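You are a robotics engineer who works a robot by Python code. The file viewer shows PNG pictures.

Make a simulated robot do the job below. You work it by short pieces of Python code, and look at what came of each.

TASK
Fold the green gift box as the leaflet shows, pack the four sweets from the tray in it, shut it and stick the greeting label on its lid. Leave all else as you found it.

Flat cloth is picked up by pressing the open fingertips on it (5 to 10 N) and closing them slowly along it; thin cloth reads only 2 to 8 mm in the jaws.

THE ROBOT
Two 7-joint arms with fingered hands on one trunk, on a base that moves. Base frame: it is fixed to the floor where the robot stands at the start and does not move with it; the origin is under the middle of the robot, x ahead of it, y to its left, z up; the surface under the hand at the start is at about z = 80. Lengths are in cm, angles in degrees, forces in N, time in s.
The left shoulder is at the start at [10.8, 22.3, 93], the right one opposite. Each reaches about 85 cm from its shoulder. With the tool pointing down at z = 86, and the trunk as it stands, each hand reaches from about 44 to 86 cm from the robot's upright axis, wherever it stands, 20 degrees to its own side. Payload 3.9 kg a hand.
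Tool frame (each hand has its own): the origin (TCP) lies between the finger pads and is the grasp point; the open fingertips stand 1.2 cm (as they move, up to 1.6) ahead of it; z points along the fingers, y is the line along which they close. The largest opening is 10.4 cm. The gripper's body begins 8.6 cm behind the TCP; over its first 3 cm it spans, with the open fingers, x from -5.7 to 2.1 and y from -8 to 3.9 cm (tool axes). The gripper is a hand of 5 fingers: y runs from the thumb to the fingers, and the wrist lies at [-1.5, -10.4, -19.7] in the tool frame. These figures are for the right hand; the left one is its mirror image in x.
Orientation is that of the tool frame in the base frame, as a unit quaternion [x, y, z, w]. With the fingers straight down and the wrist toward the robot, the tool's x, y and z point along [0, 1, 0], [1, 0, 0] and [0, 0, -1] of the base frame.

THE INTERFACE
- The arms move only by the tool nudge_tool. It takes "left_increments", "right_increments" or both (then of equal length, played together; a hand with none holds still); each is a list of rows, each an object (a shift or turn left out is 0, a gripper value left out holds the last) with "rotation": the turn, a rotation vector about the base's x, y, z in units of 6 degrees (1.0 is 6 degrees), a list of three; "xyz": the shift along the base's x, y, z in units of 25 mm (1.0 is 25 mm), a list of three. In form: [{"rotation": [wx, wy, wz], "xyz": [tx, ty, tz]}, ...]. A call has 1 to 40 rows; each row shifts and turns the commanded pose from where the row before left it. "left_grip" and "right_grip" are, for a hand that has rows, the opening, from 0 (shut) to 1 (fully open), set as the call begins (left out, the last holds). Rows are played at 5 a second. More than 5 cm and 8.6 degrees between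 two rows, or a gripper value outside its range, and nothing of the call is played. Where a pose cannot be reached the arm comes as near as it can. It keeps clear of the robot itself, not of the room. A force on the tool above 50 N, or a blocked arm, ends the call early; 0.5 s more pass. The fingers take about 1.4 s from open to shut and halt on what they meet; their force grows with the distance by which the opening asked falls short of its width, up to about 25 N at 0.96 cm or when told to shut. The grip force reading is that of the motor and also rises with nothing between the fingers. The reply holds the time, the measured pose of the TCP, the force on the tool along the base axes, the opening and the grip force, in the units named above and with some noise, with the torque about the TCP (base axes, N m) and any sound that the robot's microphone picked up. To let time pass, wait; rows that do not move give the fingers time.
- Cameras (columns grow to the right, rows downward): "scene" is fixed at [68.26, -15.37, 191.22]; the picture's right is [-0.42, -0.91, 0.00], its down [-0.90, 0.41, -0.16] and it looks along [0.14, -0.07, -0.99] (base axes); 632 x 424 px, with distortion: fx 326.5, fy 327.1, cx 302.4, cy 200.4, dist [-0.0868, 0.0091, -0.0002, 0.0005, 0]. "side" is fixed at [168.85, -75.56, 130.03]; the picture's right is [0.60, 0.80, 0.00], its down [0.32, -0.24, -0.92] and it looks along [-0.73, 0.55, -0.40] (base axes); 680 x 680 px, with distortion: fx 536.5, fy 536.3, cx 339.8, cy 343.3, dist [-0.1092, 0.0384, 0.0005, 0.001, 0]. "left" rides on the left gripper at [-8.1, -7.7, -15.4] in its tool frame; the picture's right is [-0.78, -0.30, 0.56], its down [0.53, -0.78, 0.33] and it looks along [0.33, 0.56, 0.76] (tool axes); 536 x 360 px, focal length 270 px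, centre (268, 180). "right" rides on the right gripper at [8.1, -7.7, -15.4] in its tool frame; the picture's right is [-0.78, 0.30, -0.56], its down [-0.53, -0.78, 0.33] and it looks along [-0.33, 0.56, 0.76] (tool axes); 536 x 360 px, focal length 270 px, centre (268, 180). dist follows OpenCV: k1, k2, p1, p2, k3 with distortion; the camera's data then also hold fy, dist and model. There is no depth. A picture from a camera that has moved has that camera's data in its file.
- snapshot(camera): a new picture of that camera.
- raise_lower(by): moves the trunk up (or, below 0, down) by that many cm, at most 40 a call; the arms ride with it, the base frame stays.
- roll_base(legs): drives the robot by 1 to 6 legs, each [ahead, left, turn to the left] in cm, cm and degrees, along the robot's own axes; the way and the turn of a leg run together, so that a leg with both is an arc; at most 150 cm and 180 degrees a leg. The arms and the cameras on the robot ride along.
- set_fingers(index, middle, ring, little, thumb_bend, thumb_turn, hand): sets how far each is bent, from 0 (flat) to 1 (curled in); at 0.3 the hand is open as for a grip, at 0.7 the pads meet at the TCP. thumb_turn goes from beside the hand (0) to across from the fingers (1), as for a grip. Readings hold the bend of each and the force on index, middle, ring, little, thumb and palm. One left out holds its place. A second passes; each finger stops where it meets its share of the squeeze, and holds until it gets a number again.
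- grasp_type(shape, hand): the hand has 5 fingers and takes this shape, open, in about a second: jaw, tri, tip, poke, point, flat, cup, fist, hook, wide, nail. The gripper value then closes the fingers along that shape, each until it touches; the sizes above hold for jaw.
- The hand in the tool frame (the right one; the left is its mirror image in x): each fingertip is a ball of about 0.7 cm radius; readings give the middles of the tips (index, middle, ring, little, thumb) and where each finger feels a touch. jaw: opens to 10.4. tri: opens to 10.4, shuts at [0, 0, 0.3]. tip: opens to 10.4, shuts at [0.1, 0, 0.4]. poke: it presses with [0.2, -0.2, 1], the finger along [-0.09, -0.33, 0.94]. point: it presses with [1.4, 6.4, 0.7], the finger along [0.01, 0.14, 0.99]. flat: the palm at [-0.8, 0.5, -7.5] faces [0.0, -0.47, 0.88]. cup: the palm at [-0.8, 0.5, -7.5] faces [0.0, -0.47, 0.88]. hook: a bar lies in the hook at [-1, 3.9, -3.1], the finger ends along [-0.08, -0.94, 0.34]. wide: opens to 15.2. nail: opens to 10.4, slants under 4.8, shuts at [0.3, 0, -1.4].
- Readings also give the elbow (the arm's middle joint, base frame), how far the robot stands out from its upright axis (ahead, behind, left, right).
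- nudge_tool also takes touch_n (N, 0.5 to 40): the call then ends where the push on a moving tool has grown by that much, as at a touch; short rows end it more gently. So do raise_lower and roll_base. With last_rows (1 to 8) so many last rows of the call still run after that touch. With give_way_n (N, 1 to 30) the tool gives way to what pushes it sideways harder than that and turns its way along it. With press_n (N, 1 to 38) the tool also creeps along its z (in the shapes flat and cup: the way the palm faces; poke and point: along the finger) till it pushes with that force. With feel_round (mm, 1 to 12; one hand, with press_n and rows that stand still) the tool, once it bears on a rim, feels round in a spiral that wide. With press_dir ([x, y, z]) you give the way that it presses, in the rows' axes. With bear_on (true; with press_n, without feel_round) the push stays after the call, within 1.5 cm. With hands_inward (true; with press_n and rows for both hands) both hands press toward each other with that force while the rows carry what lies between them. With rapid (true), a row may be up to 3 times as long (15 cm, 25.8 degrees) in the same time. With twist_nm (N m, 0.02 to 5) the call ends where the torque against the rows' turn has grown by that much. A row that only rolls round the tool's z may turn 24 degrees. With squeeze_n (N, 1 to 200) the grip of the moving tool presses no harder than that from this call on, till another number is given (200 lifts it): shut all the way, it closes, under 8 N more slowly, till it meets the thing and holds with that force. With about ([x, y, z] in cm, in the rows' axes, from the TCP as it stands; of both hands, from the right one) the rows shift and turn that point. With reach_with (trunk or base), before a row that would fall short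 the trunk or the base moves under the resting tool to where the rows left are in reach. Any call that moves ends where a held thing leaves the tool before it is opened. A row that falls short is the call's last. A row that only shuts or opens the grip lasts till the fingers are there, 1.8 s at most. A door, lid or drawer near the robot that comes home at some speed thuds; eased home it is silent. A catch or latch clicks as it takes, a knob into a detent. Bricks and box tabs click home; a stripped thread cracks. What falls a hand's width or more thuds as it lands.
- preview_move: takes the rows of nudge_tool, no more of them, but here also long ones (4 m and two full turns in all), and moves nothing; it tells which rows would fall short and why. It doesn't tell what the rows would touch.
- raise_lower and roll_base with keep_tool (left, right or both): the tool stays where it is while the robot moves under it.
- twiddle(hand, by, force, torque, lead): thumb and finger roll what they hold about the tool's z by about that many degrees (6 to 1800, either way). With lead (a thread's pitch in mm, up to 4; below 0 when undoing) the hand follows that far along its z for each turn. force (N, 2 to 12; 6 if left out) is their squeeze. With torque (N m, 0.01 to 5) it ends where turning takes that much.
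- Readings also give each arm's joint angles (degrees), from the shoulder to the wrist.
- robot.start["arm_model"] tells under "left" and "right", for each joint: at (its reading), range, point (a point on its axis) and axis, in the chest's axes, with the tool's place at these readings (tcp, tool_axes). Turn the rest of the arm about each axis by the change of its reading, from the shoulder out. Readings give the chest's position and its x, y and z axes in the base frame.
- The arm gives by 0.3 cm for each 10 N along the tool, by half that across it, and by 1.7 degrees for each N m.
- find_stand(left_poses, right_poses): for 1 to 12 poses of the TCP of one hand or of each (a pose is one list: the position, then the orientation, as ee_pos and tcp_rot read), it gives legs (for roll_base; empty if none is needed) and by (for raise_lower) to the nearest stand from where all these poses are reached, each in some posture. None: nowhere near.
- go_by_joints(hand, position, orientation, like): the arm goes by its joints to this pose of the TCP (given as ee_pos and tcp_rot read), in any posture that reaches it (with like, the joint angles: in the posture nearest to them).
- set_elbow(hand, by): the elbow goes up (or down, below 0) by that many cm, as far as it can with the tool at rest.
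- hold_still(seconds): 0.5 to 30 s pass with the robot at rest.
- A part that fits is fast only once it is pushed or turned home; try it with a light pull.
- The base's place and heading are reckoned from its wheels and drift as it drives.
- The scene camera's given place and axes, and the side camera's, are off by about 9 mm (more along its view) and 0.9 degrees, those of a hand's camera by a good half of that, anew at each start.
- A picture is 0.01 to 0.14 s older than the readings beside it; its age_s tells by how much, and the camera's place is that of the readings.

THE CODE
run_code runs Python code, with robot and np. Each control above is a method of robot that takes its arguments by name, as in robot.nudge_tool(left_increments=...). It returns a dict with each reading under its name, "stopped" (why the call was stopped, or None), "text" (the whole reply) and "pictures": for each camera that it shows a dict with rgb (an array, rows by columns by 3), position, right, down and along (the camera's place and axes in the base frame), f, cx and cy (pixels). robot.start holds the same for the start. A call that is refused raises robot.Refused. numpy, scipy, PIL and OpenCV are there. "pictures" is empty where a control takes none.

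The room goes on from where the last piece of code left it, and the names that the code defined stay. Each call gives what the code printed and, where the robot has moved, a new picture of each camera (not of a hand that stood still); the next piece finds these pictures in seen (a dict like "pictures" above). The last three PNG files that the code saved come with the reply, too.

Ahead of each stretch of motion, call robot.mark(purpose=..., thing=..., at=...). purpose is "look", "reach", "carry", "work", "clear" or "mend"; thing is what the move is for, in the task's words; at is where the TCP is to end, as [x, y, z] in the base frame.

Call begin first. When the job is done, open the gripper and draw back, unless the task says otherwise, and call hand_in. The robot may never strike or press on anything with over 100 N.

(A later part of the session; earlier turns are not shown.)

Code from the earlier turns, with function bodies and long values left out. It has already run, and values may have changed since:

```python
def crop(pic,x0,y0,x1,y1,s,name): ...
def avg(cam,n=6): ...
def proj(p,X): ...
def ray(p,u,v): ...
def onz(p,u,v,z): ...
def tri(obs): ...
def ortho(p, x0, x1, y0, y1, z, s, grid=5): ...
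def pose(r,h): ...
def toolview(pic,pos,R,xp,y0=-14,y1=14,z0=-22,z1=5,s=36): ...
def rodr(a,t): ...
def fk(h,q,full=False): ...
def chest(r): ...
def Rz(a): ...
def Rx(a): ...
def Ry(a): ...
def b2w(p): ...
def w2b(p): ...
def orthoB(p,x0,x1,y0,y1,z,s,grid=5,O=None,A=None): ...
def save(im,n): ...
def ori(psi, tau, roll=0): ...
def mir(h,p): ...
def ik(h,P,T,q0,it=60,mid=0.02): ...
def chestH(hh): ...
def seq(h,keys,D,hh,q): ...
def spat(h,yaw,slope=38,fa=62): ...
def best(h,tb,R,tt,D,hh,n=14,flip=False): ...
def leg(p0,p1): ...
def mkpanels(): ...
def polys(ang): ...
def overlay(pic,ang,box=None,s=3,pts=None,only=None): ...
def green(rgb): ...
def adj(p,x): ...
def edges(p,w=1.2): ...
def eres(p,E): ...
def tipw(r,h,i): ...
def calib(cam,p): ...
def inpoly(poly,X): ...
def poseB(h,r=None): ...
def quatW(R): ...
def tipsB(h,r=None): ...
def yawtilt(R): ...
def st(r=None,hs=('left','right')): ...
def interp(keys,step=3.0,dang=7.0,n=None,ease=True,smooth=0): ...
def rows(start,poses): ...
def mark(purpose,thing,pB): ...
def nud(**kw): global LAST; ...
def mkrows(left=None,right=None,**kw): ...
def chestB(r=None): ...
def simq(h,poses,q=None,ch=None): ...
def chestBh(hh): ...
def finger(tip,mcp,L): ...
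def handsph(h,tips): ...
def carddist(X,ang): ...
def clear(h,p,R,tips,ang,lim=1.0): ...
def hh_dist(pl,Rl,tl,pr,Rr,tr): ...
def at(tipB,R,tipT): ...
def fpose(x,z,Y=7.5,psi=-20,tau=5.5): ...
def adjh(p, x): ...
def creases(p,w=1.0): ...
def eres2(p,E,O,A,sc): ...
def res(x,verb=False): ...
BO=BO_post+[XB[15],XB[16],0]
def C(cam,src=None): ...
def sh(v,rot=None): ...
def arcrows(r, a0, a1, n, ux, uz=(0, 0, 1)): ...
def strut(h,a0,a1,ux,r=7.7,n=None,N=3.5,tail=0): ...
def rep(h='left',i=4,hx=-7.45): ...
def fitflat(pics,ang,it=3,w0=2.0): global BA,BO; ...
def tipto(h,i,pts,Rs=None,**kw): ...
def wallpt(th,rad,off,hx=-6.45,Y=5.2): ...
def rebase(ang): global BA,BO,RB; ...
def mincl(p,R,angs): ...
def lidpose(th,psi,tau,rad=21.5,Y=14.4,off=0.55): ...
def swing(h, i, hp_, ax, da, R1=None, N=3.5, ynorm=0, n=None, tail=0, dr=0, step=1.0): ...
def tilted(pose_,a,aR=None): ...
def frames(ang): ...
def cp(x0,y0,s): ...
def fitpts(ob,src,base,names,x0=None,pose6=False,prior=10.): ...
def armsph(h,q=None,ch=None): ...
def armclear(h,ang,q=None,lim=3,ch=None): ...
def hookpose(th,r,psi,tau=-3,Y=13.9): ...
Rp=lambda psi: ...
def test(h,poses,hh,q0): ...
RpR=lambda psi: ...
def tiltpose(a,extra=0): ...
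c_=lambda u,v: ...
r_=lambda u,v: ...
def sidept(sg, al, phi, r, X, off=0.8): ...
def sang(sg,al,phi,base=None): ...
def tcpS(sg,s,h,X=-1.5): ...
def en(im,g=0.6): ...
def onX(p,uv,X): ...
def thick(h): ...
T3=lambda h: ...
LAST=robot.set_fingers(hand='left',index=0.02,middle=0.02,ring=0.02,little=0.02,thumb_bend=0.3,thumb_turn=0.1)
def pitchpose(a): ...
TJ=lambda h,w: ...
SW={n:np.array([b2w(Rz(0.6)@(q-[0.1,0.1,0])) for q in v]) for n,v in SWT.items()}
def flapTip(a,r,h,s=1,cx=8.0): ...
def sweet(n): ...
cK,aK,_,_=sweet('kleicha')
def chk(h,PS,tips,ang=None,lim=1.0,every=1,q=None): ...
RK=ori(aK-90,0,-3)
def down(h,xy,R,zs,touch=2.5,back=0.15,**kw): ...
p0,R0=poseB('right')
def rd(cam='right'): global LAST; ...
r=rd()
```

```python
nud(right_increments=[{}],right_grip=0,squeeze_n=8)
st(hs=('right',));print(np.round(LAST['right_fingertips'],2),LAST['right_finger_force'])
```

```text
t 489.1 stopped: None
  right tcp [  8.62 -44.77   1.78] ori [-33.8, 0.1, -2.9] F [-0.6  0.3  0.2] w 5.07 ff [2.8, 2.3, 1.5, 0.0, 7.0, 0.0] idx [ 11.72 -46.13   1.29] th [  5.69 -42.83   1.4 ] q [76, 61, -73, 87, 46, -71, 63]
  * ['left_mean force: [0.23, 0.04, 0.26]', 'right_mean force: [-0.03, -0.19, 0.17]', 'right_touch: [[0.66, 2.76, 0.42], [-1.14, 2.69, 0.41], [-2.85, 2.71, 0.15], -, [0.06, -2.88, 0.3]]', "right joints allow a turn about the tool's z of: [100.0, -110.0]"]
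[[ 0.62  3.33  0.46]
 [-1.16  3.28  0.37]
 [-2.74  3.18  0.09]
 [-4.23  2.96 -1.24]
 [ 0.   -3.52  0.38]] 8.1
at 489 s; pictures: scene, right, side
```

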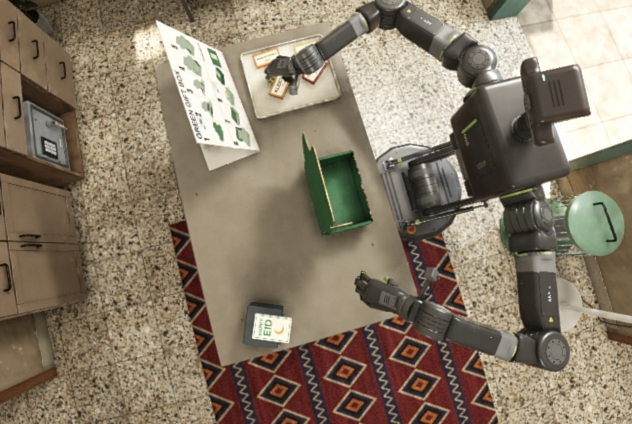

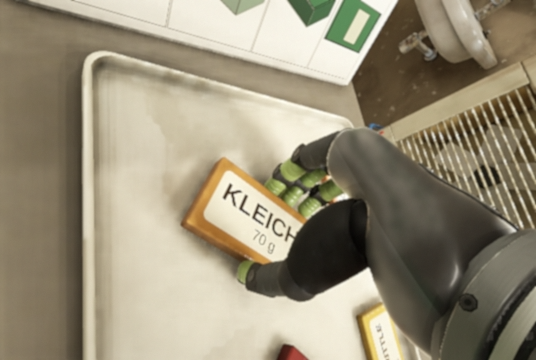

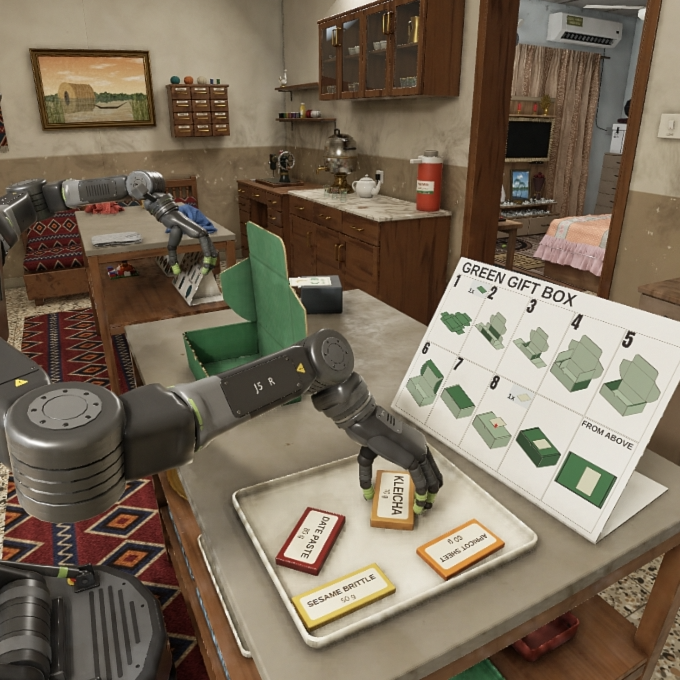

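```python
p0,R0=poseB('right')
RP=ori(90,0,-3)
k2=[(p0+[0,0,1.5],R0),(p0+[-1.5,1.5,6.5],ori(-22,0,-3)),(np.array([-2,-29,11.5]),ori(22,0,-3)),(np.array([-3.5,-10,12.3]),ori(67,0,-3)),(np.array([-0.8,2.2,11.8]),RP),(np.array([0,3.5,8]),RP),(np.array([0.2,4.0,3.2]),RP)]
a,PS=mkrows(right=k2,step=3.6,dang=7.5,smooth=1)
chk('right',PS['right'],np.array(LAST['right_fingertips']),every=5)
mark('carry','Kleicha sweet',[0.2,4.0,1.6])
nud(**a);st(hs=('right',))
```

```text
0 [  8.3 -44.5   3.9] ([78, 61, -72, 88, 48, -74, 61], 0.0, 0) [] []
5 [  1.7 -34.9  10.2] ([81, 72, -69, 110, 65, -68, 35], 0.0, 0) [] []
10 [ -2.6 -21.   11.8] ([83, 64, -67, 118, 79, -66, 12], 0.0, 0) [] []
15 [-2.3 -4.7 12.1] ([86, 37, -70, 105, 91, -68, -14], 0.0, 0) [] []
18 [-0.2  3.2  8.4] ([84, 22, -72, 89, 93, -68, -29], 0.0, 0) [] ['fore/tuck 1.8']
19 [0.1 3.7 5.4] ([81, 21, -74, 88, 90, -66, -31], 0.0, 0) ['wristj/tuck 1.0'] []
20 [0.2 4.  3.2] ([79, 21, -74, 87, 89, -64, -32], 0.0, 0) [] ['fore/lid 2.0', 'fore/tuck 2.0']
t 494.4 stopped: None
  right tcp [0.42 3.79 3.13] ori [90.0, 0.3, -2.9] F [-0.5 -0.5 -1. ] w 5.01 ff [3.3, 3.0, 1.0, 0.0, 7.6, 0.0] idx [-0.08  6.94  2.76] th [0.48 0.32 2.86] q [79, 21, -75, 87, 89, -63, -33]
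  * ['right_touch: [[0.53, 2.65, 0.42], [-1.14, 2.76, 0.35], [-2.71, 2.69, 0.15], -, [-0.04, -2.93, 0.3]]', "right joints allow a turn about the tool's z of: [200.0, -130.0]"]
at 494 s; pictures: scene, right, side
```

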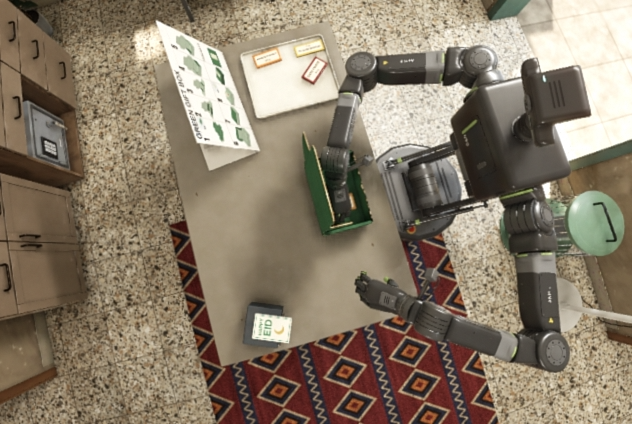

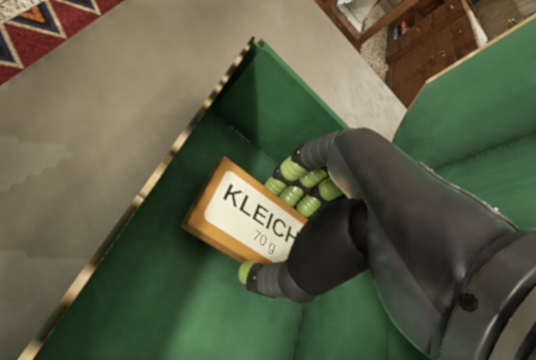

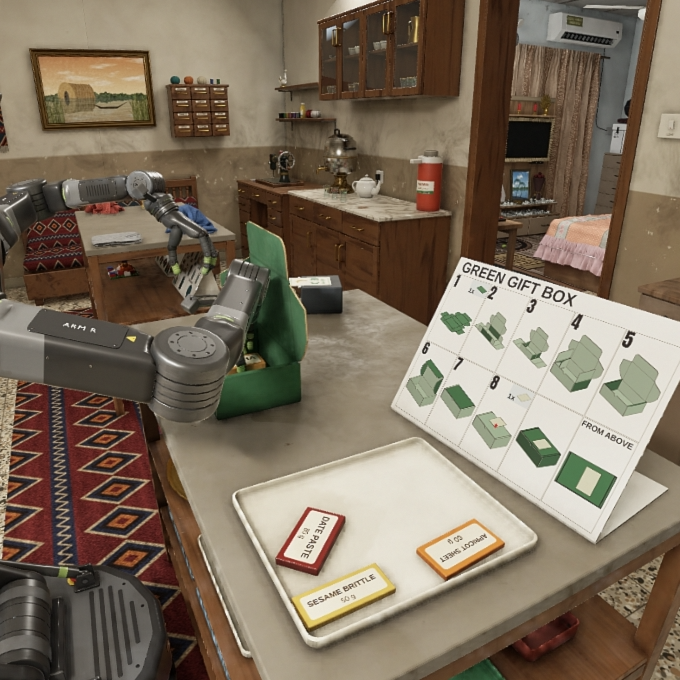

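```python
down('right',[0.4,4.2],RP,[2.4,2.1,1.9,1.7,1.5,1.3],back=0.15)
st(hs=('right',))
mark('clear','Kleicha sweet',poseB('right')[0])
nud(right_increments=[{}],right_grip=6.9/15.2)
st(hs=('right',))
```

```text
t 496.5 stopped: stopped in row 7 (right hand): the force on the tool changed by as much as was asked; the commanded pose now lies on the row's line, as far along as the tool got
  right tcp [0.06 4.24 1.66] ori [90.0, -0.4, -3.2] F [ 0.2 -0.5 -0.6] w 5.02 ff [3.8, 3.1, 0.9, 0.0, 7.9, 0.0] idx [-0.44  7.39  1.25] th [0.03 0.84 1.32] q [78, 20, -76, 86, 88, -62, -33]
  * ['right_touch: [[0.6, 2.73, 0.36], [-1.11, 2.66, 0.36], [-2.7, 2.67, 0.13], -, [0.15, -2.86, 0.27]]', "right joints allow a turn about the tool's z of: [190.0, -130.0]", "stopped in row 7 (right hand): the force on the tool changed by as much as was asked; the commanded pose now lies on the row's line, as far along as the tool got"]
t 497.7 stopped: None
  right tcp [0.06 4.23 1.68] ori [90.0, -0.4, -3.2] F [-0.5 -0.5 -0.2] w 6.98 ff [0.0, 0.1, 0.1, 0.0, 0.0, 0.1] idx [-0.52  8.33  1.24] th [ 0.07 -0.1   1.37] q [78, 20, -76, 86, 88, -62, -33]
  * ['left_mean force: [-0.17, -0.1, 0.04]', 'right_mean force: [0.01, 0.02, -0.11]', "right joints allow a turn about the tool's z of: [190.0, -130.0]"]
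at 498 s; pictures: scene, right, side
```

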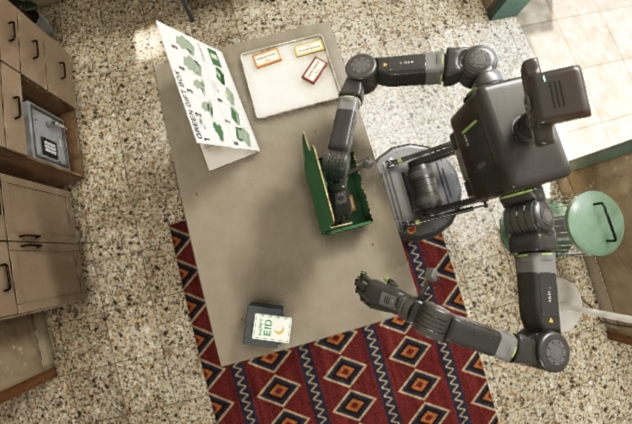

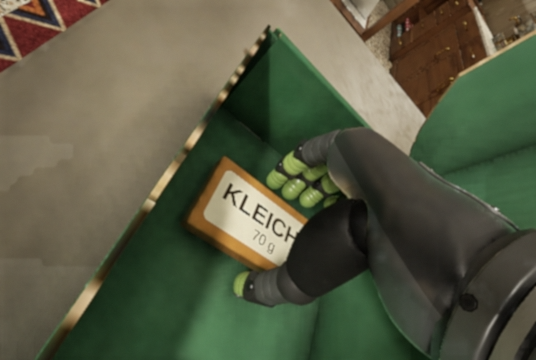

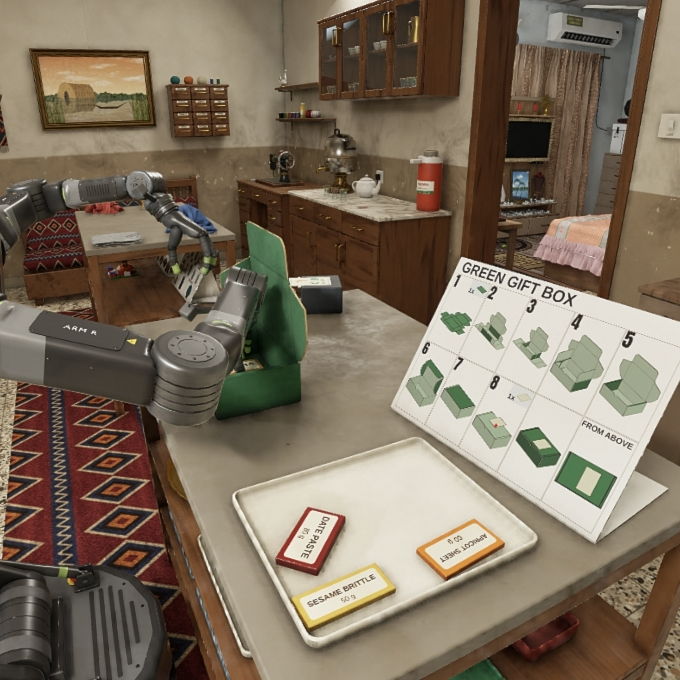

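```python
cD,aD,_,_=sweet('date');RD=ori(aD-90,0,-3)
p0,R0=poseB('right')
k=[(p0+[0,-0.2,2.5],R0),(np.array([-0.8,2.4,9.5]),R0),(np.array([-3,-5,12]),ori(72,0,-3)),(np.array([-5,-24,12]),ori(15,0,-3)),(np.array([cD[0],cD[1]+2,7]),ori(-40,0,-3)),(np.array([cD[0],cD[1],4]),RD)]
a,PS=mkrows(right=k,step=3.6,dang=7.5,smooth=1)
chk('right',PS['right'],np.array(LAST['right_fingertips']),every=6)
mark('reach','date paste sweet on the tray',[cD[0],cD[1],1.65])
nud(**a,right_grip=7.2/15.2);st(hs=('right',))
rc=avg('right',4)
save(overlay(C('right',{'right':rc}),None,None,2,pts=np.vstack(list(SW.values()))),'a.png')
```

```text
0 [-0.   3.9  3.8] ([80, 21, -74, 88, 89, -65, -31], 0.0, 0) [] []
6 [-3.5 -9.3 12. ] ([85, 47, -70, 116, 81, -67, 6], 0.0, 0) [] []
12 [ -4.9 -24.1  11.8] ([85, 69, -70, 129, 65, -74, 44], 0.0, 0) [] []
18 [ -5.1 -40.6   8. ] ([79, 81, -72, 122, 52, -81, 70], 0.0, 0) [] []
21 [ -5.2 -46.7   4. ] ([74, 81, -74, 115, 47, -81, 82], 0.0, 0) [] []
t 503.3 stopped: None
  right tcp [ -5.21 -46.55   3.8 ] ori [-46.4, 0.4, -3.1] F [ 0.2  0.5 -0.7] w 7.31 ff [0.0, 0.0, 0.0, 0.0, 0.0, 0.1] idx [ -1.78 -49.3    3.41] th [ -8.35 -43.38   3.52] q [74, 81, -75, 115, 46, -81, 83]
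  * ["right joints allow a turn about the tool's z of: [110.0, -220.0]"]
at 503 s; pictures: scene, right, left, side, a.png
```

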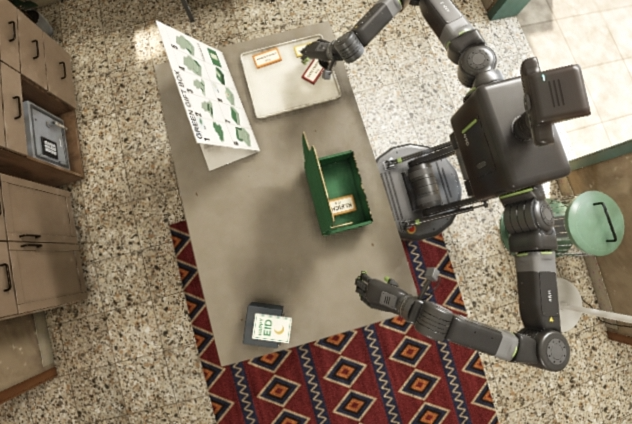

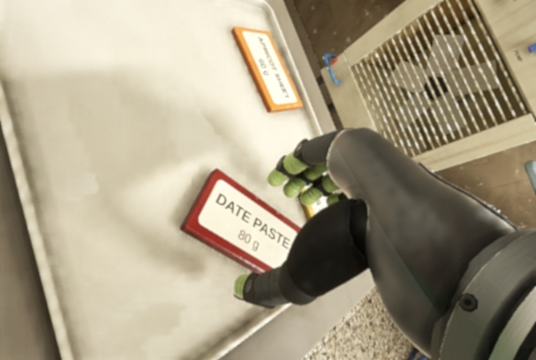

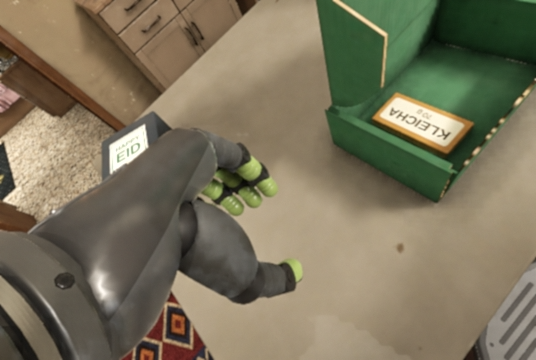

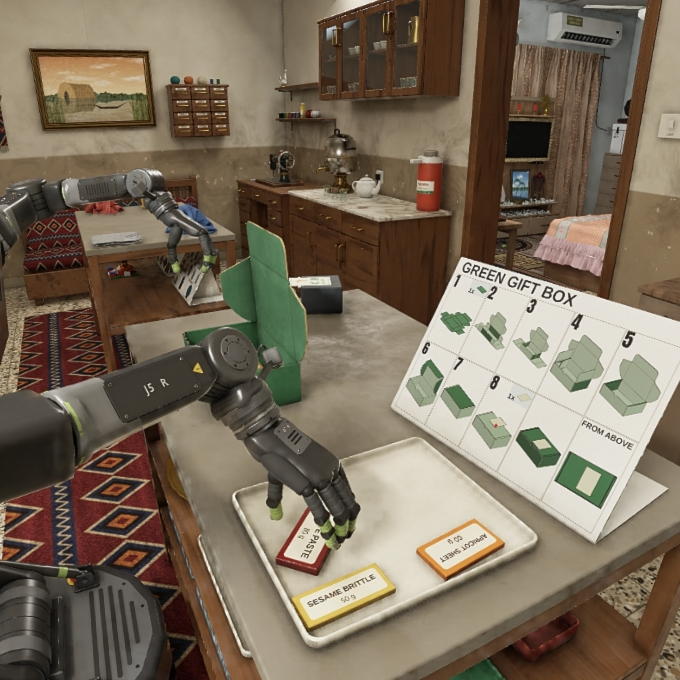

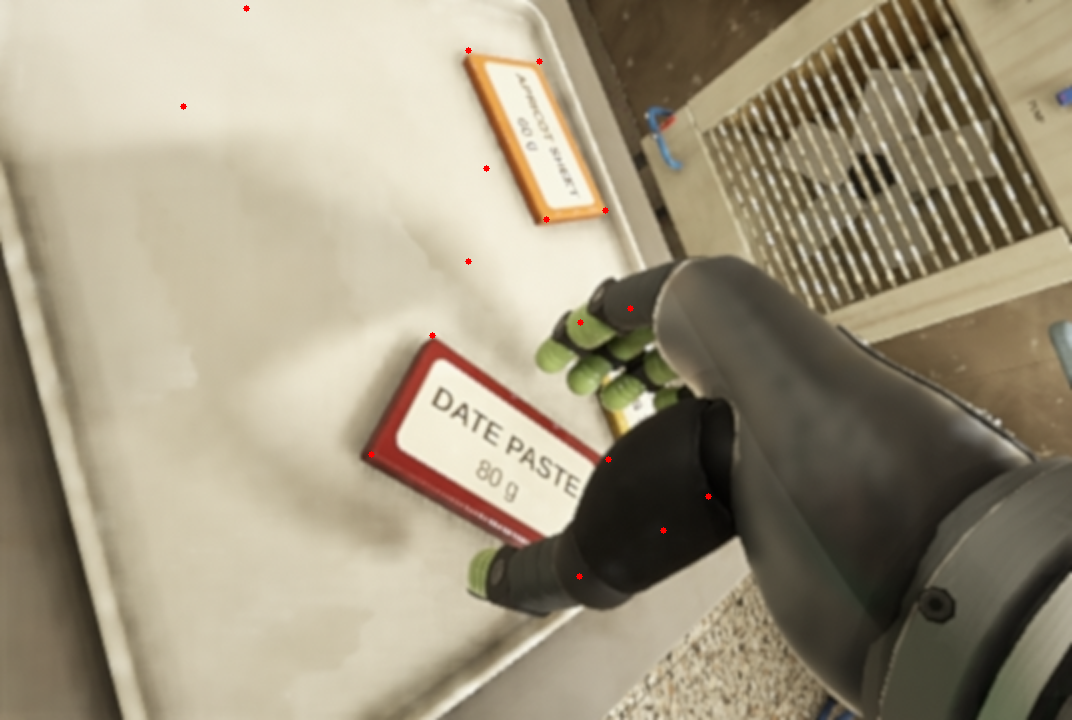

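```python
p0,R0=poseB('right')
nud(right_increments=rows((p0,R0),[(np.array([cD[0]-0.1,cD[1]+0.05,z]),RD) for z in (2.5,1.9,1.65)]),touch_n=3);st(hs=('right',))
nud(right_increments=[{}],right_grip=0,squeeze_n=8);st(hs=('right',))
ff=LAST['right_finger forces']
if ff[4]>4 and LAST['right_gripper_width']>4.3:
    p0,R0=poseB('right')
    k2=[(p0+[0,0,1.5],R0),(p0+[0,2,6],ori(-35,0,-3)),(np.array([-4.5,-30,11.3]),ori(15,0,-3)),(np.array([-3,-14,12]),ori(65,0,-3)),(np.array([-0.6,-4.6,11.3]),RP),(np.array([0,-4.1,8]),RP),(np.array([0.2,-4.1,3.0]),RP)]
    a,PS=mkrows(right=k2,step=3.6,dang=7.5,smooth=1)
    chk('right',PS['right'],np.array(LAST['right_fingertips']),every=6)
    mark('carry','date paste sweet',[0.2,-4.1,1.6])
    nud(**a);st(hs=('right',))
```

```text
t 505.0 stopped: None
  right tcp [ -5.23 -46.76   1.74] ori [-46.8, 0.1, -2.7] F [-0.6 -0.  -0.3] w 7.31 ff [0.0, 0.1, 0.1, 0.0, 0.0, 0.0] idx [ -1.82 -49.53   1.33] th [ -8.35 -43.56   1.48] q [72, 81, -76, 114, 44, -79, 85]
  * ["right joints allow a turn about the tool's z of: [100.0, -220.0]"]
t 506.9 stopped: None
  right tcp [ -5.23 -46.78   1.76] ori [-46.9, 0.2, -2.7] F [ 1.2  0.  -0.3] w 4.86 ff [4.6, 2.6, 1.1, 0.0, 8.0, 0.0] idx [ -2.74 -48.57   1.34] th [ -7.53 -44.11   1.46] q [72, 81, -76, 114, 44, -79, 85]
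  * ['left_mean force: [-0.08, 0.18, 0.0]', 'right_mean force: [0.16, -0.08, 0.06]', 'right_touch: [[0.63, 2.53, 0.35], [-1.03, 2.48, 0.37], [-2.74, 2.38, 0.33], -, [0.02, -2.95, 0.33]]', "right joints allow a turn about the tool's z of: [100.0, -220.0]"]
0 [ -5.2 -46.4   3.7] ([74, 81, -74, 115, 46, -81, 83], 0.0, 0) [] []
6 [ -4.8 -35.5  10. ] ([79, 81, -68, 124, 61, -71, 48], 0.0, 0) [] []
12 [ -3.8 -22.2  11.6] ([82, 67, -66, 121, 79, -66, 12], 0.0, 0) [] []
18 [-1.3 -7.4 11.5] ([84, 39, -68, 101, 96, -71, -27], 0.0, 0) [] []
22 [ 0.2 -4.1  3. ] ([77, 32, -71, 92, 93, -66, -40], 0.0, 0) [] []
t 513.0 stopped: None
  right tcp [ 0.33 -4.17  2.98] ori [89.9, 0.1, -3.1] F [-0.1 -0.5 -1. ] w 4.8 ff [4.4, 2.7, 0.8, 0.0, 7.9, 0.0] idx [-0.25 -1.16  2.55] th [ 0.29 -7.77  2.63] q [78, 33, -74, 92, 94, -64, -40]
  * ['right_touch: [[0.61, 2.55, 0.4], [-1.11, 2.46, 0.43], [-2.67, 2.52, 0.33], -, [-0.08, -2.98, 0.31]]', "right joints allow a turn about the tool's z of: [190.0, -140.0]"]
at 513 s; pictures: scene, right, left, side
```

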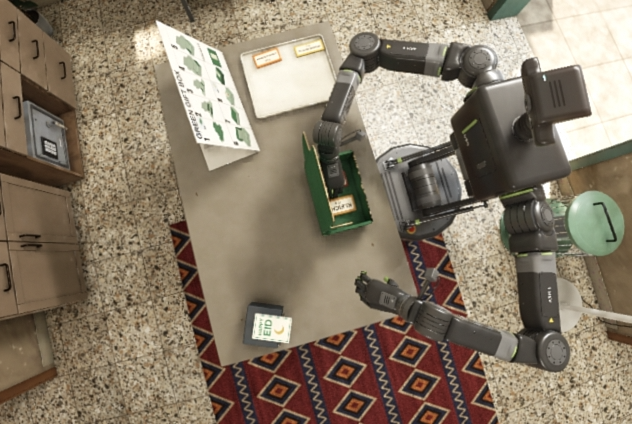

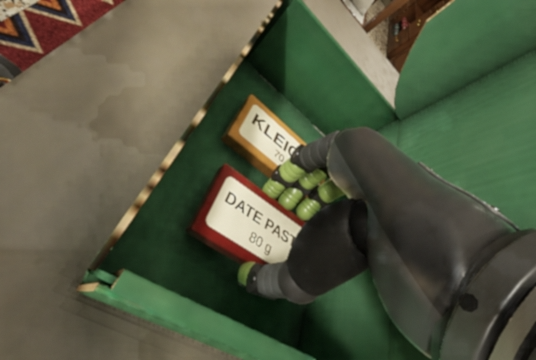

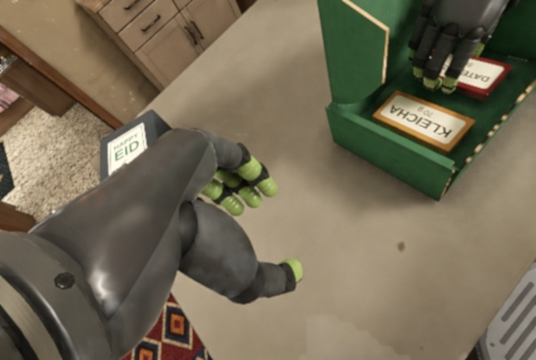

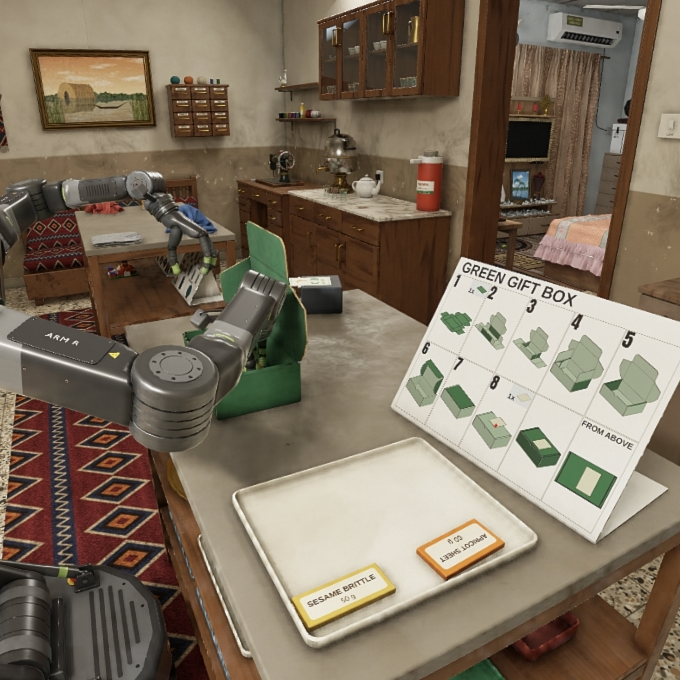

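```python
down('right',[0.3,-4.0],RP,[2.3,1.95,1.75,1.6,1.45,1.3],back=0.1)
st(hs=('right',))
mark('clear','date paste sweet',poseB('right')[0])
nud(right_increments=[{}],right_grip=6.6/15.2)
st(hs=('right',))
sd=avg('side',8);P=C('side',{'side':sd})
save(overlay(P,None,(270,470,560,660),4),'a.png')
```

```text
t 515.4 stopped: None
  right tcp [ 0.29 -4.1   1.73] ori [89.9, -0.4, -3.1] F [-0.2 -0.9 -0.3] w 4.84 ff [4.4, 2.8, 1.3, 0.1, 8.2, 0.0] idx [-0.19 -1.08  1.24] th [ 0.28 -7.67  1.44] q [77, 32, -74, 91, 93, -64, -40]
  * ['right_touch: [[0.54, 2.53, 0.35], [-1.07, 2.5, 0.38], [-2.69, 2.37, 0.41], -, [-0.03, -3.05, 0.37]]', "right joints allow a turn about the tool's z of: [190.0, -140.0]", 'a touch in row 6; it went on from row 7']
t 516.6 stopped: None
  right tcp [ 0.3  -4.08  1.76] ori [90.1, -0.6, -2.9] F [ 0.  -0.6  0. ] w 6.5 ff [0.0, 0.1, 0.0, 0.0, 0.0, 0.1] idx [-0.32 -0.1   1.26] th [ 0.37 -8.26  1.54] q [77, 32, -74, 91, 93, -64, -40]
  * ['left_mean force: [-0.11, 0.01, -0.13]', 'right_mean force: [0.15, -0.07, -0.14]', "right joints allow a turn about the tool's z of: [190.0, -140.0]"]
at 517 s; pictures: scene, right, side, a.png
```

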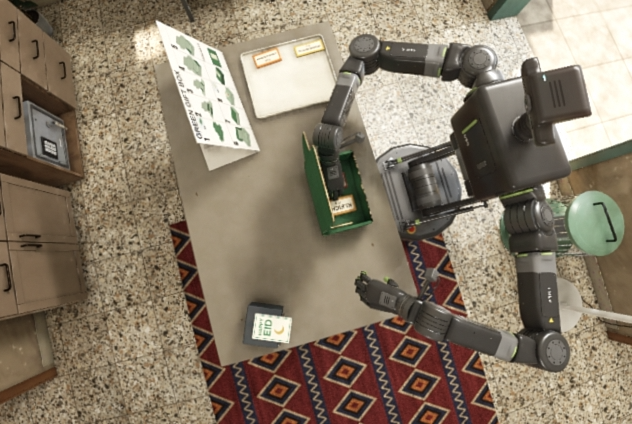

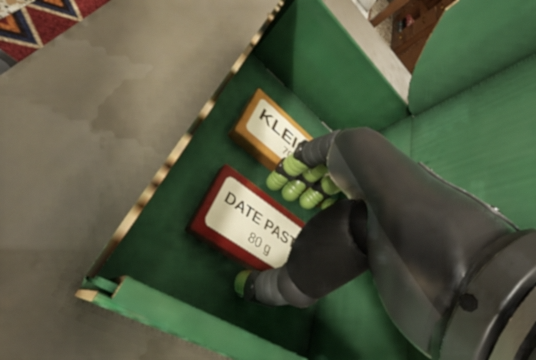

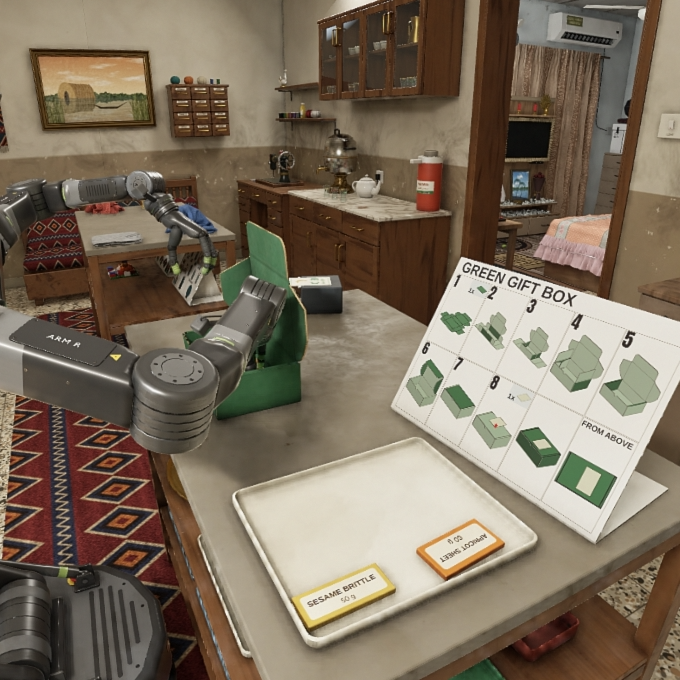

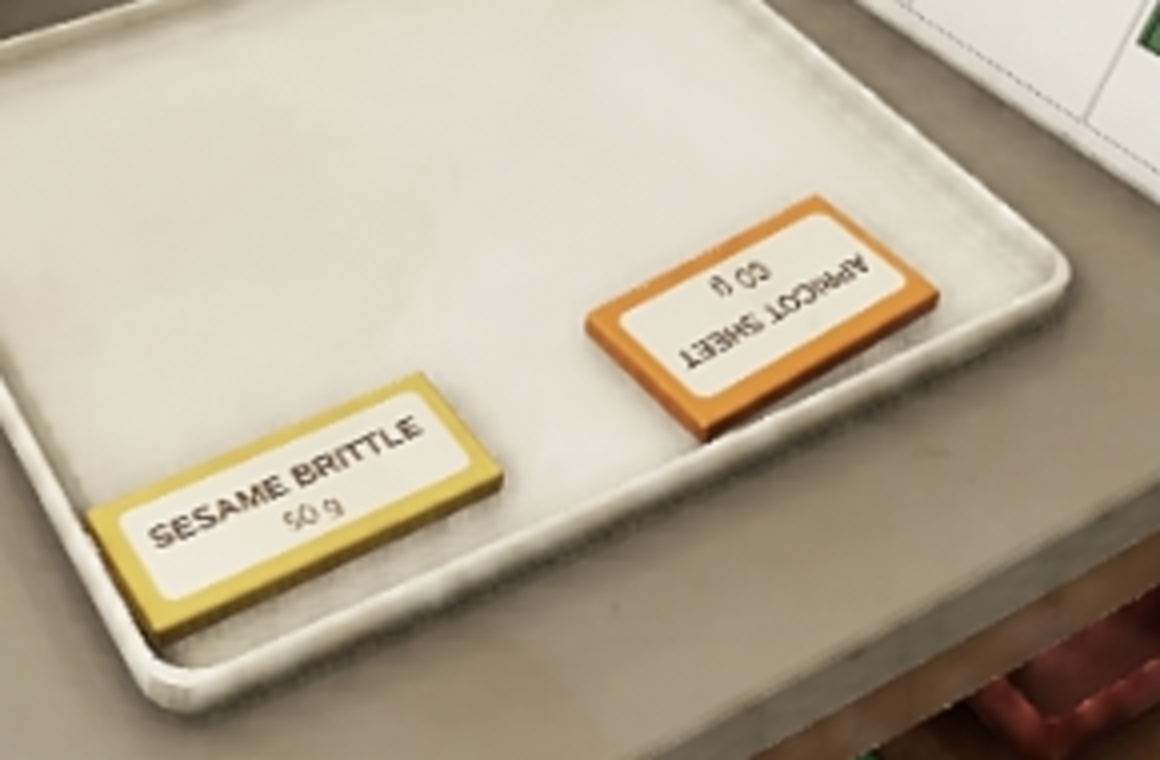

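```python
s4=cp(270,470,4)
for nm,uv,z in [('rear rim in',(900,155),1.65),('rear rim in',(1020,240),1.65),('outer rim in',(1000,305),1.65),('outer rim in',(700,445),1.65),('outer rim in',(400,585),1.65),('outer rim in',(240,655),1.65),('front rim in',(130,610),1.65),('front rim in',(50,470),1.65),('leaflet foot',(870,15),0),('leaflet foot',(1150,200),0)]:
    print(nm,np.round(w2b(onz(P,*s4(*uv),BO[2]+z)),1))
for n in ('apricot','sesame'): print(n,np.round([w2b(x) for x in SW[n]],1).tolist())
```

```text
rear rim in [ 18.5 -53.2   1.7]
rear rim in [ 19.2 -58.1   1.7]
outer rim in [ 16.6 -60.    1.7]
outer rim in [  5.2 -60.    1.7]
outer rim in [ -4.6 -60.2   1.7]
outer rim in [ -9.3 -60.3   1.7]
front rim in [-11.3 -57.8   1.7]
front rim in [-11.4 -52.6   1.7]
leaflet foot [ 24.4 -45.2   0. ]
leaflet foot [ 26.  -57.6   0. ]
apricot [[15.0, -53.1, 1.4], [15.6, -58.5, 1.4], [5.9, -59.3, 1.4], [5.3, -54.1, 1.4]]
sesame [[-0.3, -53.8, 1.4], [-0.0, -58.1, 1.4], [-10.9, -58.5, 1.4], [-11.0, -54.1, 1.4]]
at 517 s; pictures: none, as the robot has not moved
```

```python
cA,aA,_,_=sweet('apricot');RA=ori(aA,0,0);tA=cA+RA@[0.45,0,0]
p0,R0=poseB('right')
k=[(p0+[0,0,2.5],R0),(np.array([-0.6,-4.3,9.5]),R0),(np.array([-2.5,-10,11.5]),ori(76,0,-3)),(np.array([-1,-26,11]),ori(45,0,-2)),(np.array([tA[0]-1.5,tA[1]+3,7]),ori(12,0,0)),(np.array([tA[0],tA[1],3.6]),RA)]
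a,PS=mkrows(right=k,step=3.6,dang=7.5,smooth=1)
chk('right',PS['right'][:5],np.array(LAST['right_fingertips']),every=6)
chk('right',PS['right'][4:],TJ('right',11.3),every=6)
mark('reach','apricot sheet sweet on the tray',[tA[0],tA[1],1.5])
rr=a['right_increments']
nud(right_increments=rr[:5]);
nud(right_increments=rr[5:],right_grip=11.3/15.2);st(hs=('right',))
print(np.round(LAST['right_fingertips'],2))
rc=avg('right',4)
save(overlay(C('right',{'right':rc}),None,None,2,pts=np.vstack(list(SW.values()))),'a.png')
```

```text
0 [ 0.2 -4.1  4. ] ([79, 32, -72, 92, 94, -67, -39], 0.0, 0) [] []
4 [ -2.2 -11.6  11.3] ([83, 48, -68, 108, 93, -68, -19], 0.0, 0) [] []
0 [ -2.2 -11.6  11.3] ([84, 48, -69, 108, 94, -67, -19], 0.0, 0) [] []
6 [  1.4 -32.3  10.1] ([78, 71, -65, 102, 90, -62, -10], 0.0, 0) [] []
12 [  8.7 -52.    6.7] ([76, 65, -61, 63, 91, -60, -21], 0.0, 0) [] []
14 [ 10.4 -55.8   3.6] ([75, 60, -60, 51, 89, -57, -23], 0.0, 0) [] []
t 522.1 stopped: None
  right tcp [ 10.25 -55.74   3.43] ori [5.3, 0.0, -0.3] F [ 0.5 -0.3 -0.4] w 11.29 ff [0.1, 0.0, 0.0, 0.1, 0.0, 0.0] idx [ 16.49 -54.54   3.44] th [  3.87 -56.27   3.5 ] q [77, 62, -66, 54, 91, -54, -21]
  * ["right joints allow a turn about the tool's z of: [120.0, -30.0]"]
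[[ 0.61  6.32 -0.01]
 [-1.18  6.34  0.06]
 [-2.77  6.35 -0.21]
 [-4.29  6.13 -2.15]
 [ 0.07 -6.4  -0.07]]
at 522 s; pictures: scene, right, side, a.png
```

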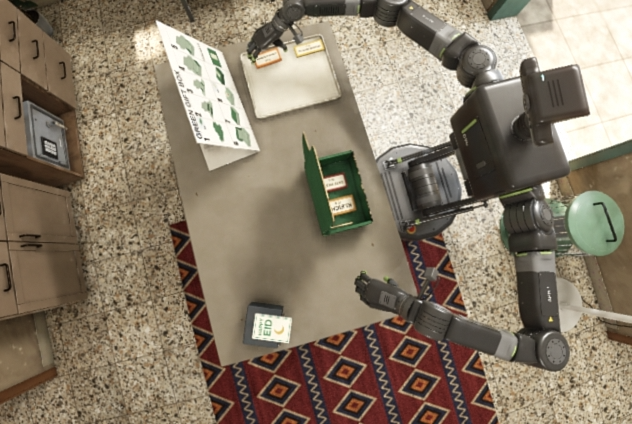

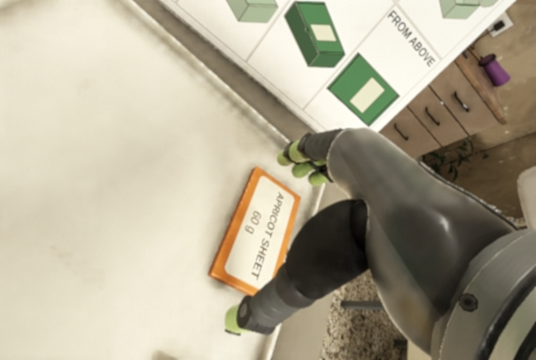

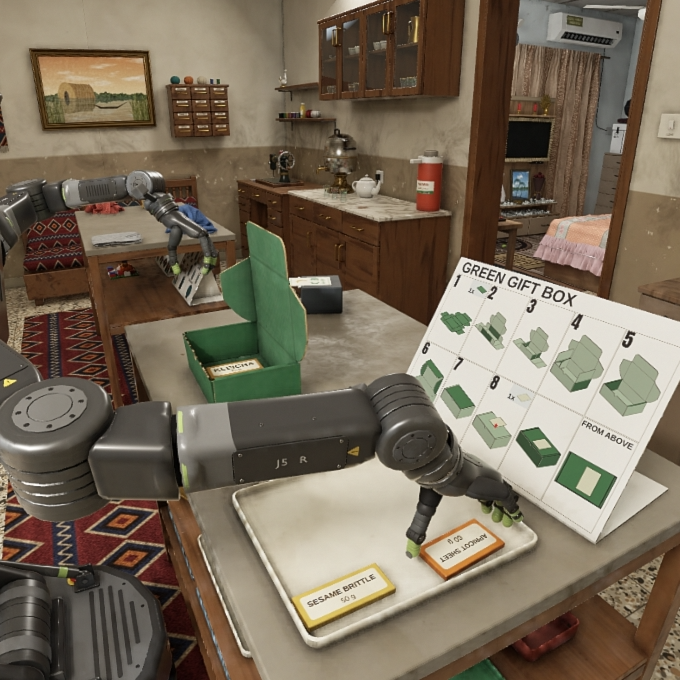

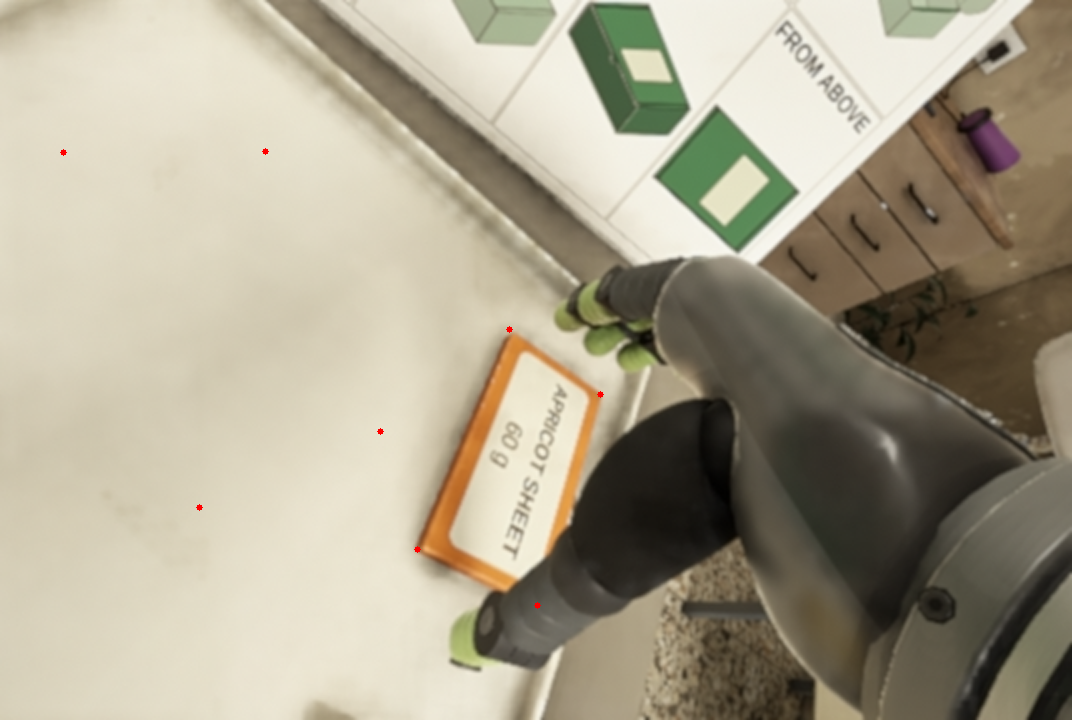

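```python
LEAF=C('right',{'right':avg('right',12)})
p0,R0=poseB('right')
nud(right_increments=rows((p0,R0),[(np.array([tA[0]-0.05,tA[1],z]),RA) for z in (2.3,1.7,1.4)]),touch_n=3);st(hs=('right',))
p0,R0=poseB('right')
if abs(p0[2]-1.42)<0.13:
    nud(right_increments=[{}],right_grip=0,squeeze_n=8);st(hs=('right',));print(np.round(tipsB('right'),2))
```

```text
t 523.3 stopped: None
  right tcp [ 10.4  -55.87   1.61] ori [5.4, 0.1, 0.2] F [-0.1 -0.7 -0.3] w 11.29 ff [0.0, 0.1, 0.1, 0.0, 0.0, 0.0] idx [ 16.63 -54.67   1.63] th [  4.02 -56.39   1.67] q [75, 61, -65, 52, 92, -52, -23]
  * ["right joints allow a turn about the tool's z of: [110.0, -20.0]"]
at 523 s; pictures: scene, right, side
```

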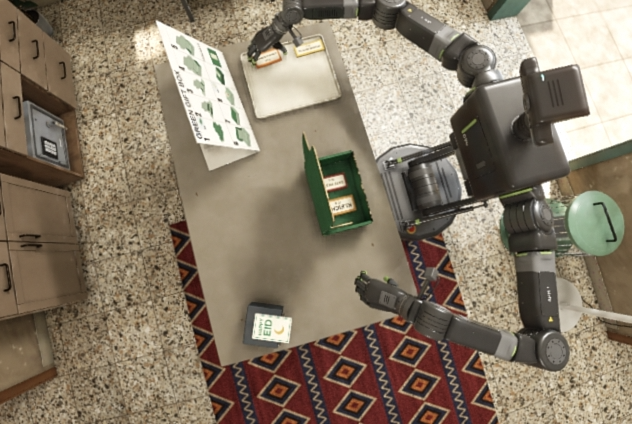

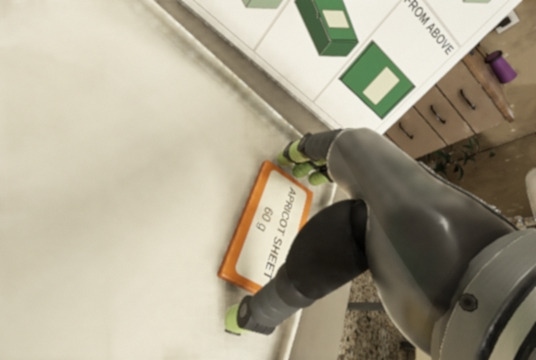

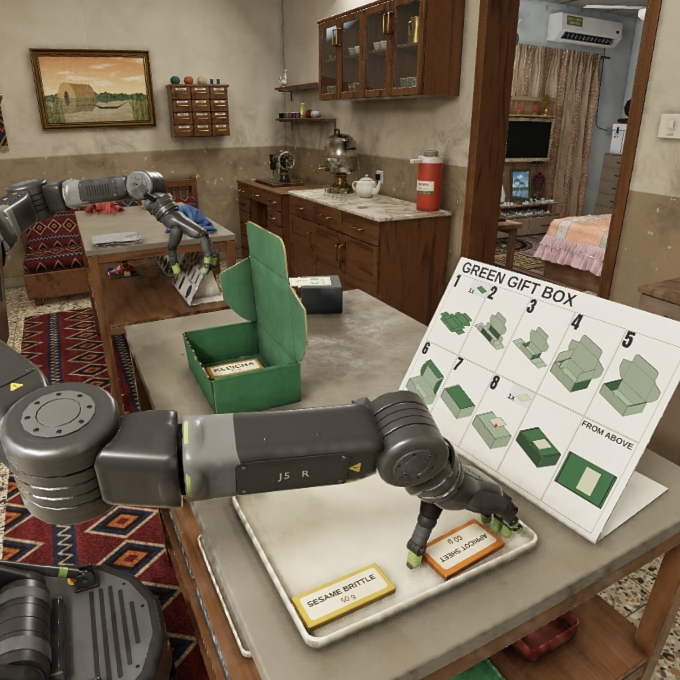

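```python
nud(right_increments=[{'xyz':[0,0,-0.27/2.5]},{},{},{},{}],right_grip=0,squeeze_n=8);st(hs=('right',));print(np.round(tipsB('right'),2))
```

```text
t 524.8 stopped: None
  right tcp [ 10.38 -55.73   1.46] ori [5.4, 0.6, 0.0] F [-1.8  1.5  4.1] w 9.51 ff [0.9, 4.1, 0.7, 0.1, 4.2, 0.0] idx [ 15.76 -54.61   1.13] th [  4.65 -56.34   1.14] q [75, 61, -65, 51, 92, -52, -23]
  * ['left_mean force: [-0.19, -0.3, -0.01]', 'right_mean force: [0.17, 0.47, 2.83]', 'right_touch: [[0.6, 4.8, 0.35], [-0.98, 5.31, 0.83], [-2.76, 4.89, 0.24], -, [0.13, -5.11, 0.13]]', "right joints allow a turn about the tool's z of: [110.0, -20.0]"]
[[ 15.76 -54.61   1.13]
 [ 15.79 -56.32   1.11]
 [ 15.98 -58.03   1.47]
 [ 15.86 -59.59   3.11]
 [  4.65 -56.34   1.14]]
at 525 s; pictures: scene, right, side
```

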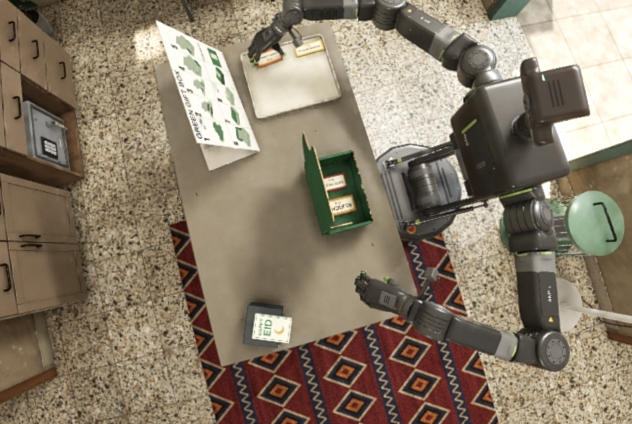

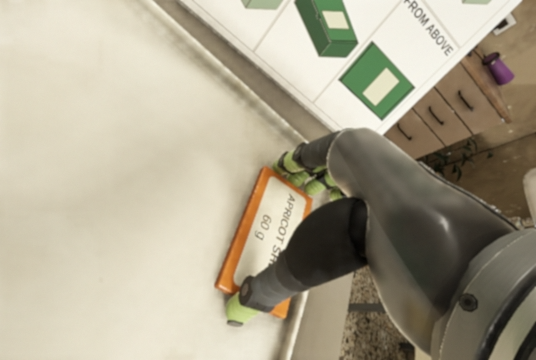

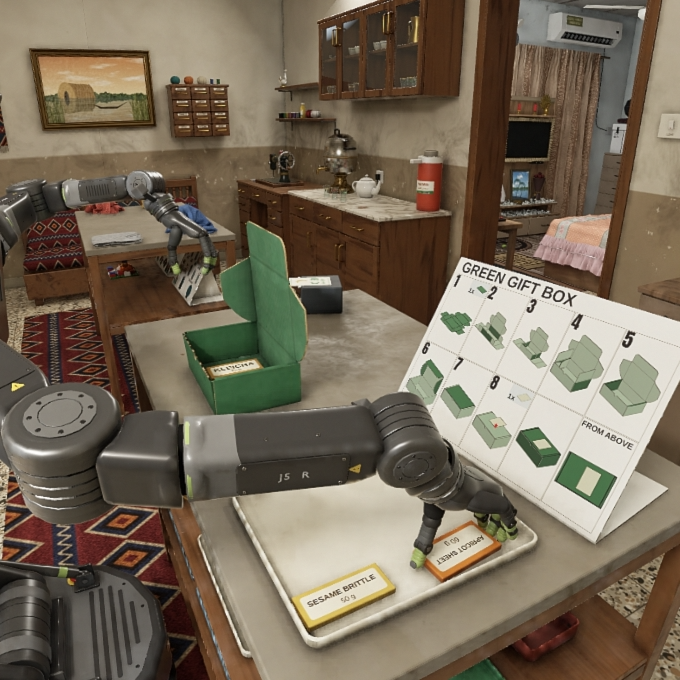

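```python
mark('carry','apricot sheet sweet',[0.1,4.6,2.9])
nud(right_increments=[{'xyz':[0,0,z/2.5]} for z in (0.2,0.4,0.7)]);st(hs=('right',))
ff=LAST['right_finger forces'];T=LAST['right_touch'];print(T)
if ff[4]>5 and LAST['right_gripper_width']>9 and min(ff[0],ff[1])>0.8:
    p0,R0=poseB('right');R00=ori(0,0,0)
    k2=[(p0+[-0.5,1,3],R0),(np.array([4,-42,10]),ori(4,0,0)),(np.array([-2,-22,12]),ori(2,0,0)),(np.array([-2,-6,12]),R00),(np.array([-0.7,3.5,11]),R00),(np.array([-0.1,4.4,8]),R00),(np.array([0.1,4.5,4.6]),R00)]
    a,PS=mkrows(right=k2,step=3.4,dang=7.5,smooth=1)
    chk('right',PS['right'],np.array(LAST['right_fingertips']),every=6)
    nud(**a);st(hs=('right',))
```

```text
t 526.0 stopped: None
  right tcp [ 10.53 -55.72   2.37] ori [5.4, 0.1, 0.1] F [ 0.8 -0.8 -1.1] w 9.7 ff [2.9, 3.4, 1.1, 0.0, 6.7, 0.1] idx [ 15.84 -54.63   1.97] th [  4.82 -56.37   2.14] q [76, 61, -65, 52, 92, -54, -22]
  * ['right_touch: [[0.6, 4.73, 0.3], [-1.12, 4.92, 0.37], [-2.62, 4.86, 0.44], -, [0.04, -5.1, 0.33]]', "right joints allow a turn about the tool's z of: [110.0, -20.0]"]
[[0.6, 4.73, 0.3], [-1.12, 4.92, 0.37], [-2.62, 4.86, 0.44], None, [0.04, -5.1, 0.33]]
0 [ 10.1 -54.8   4.1] ([77, 62, -64, 56, 89, -56, -19], 0.0, 0) [] []
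6 [  2.8 -38.2  10.4] ([79, 73, -65, 104, 71, -65, 27], 0.0, 0) [] []
12 [ -2.  -18.6  12. ] ([87, 54, -72, 125, 57, -86, 65], 0.0, 0) [] []
18 [-0.9  1.4 10.9] ([101, 18, -90, 109, 57, -90, 90], 0.0, 0) [] []
21 [0.1 4.5 4.6] ([96, 12, -96, 102, 51, -84, 93], 0.0, 0) [] []
t 527.2 stopped: stopped in row 4 (right hand): the held thing left the tool; the commanded pose is now the measured one
  right tcp [  9.06 -52.25   6.07] ori [5.4, 0.1, 0.2] F [ 0.5 -0.7 -0.8] w 8.59 ff [0.0, 0.0, 0.1, 0.0, 0.0, 0.0] idx [ 13.98 -51.19   5.66] th [  4.11 -52.71   5.63] q [78, 66, -67, 66, 87, -55, -10]
  * ["right joints allow a turn about the tool's z of: [130.0, -40.0]", 'stopped in row 4 (right hand): the held thing left the tool; the commanded pose is now the measured one']
at 528 s; pictures: scene, right, side
```

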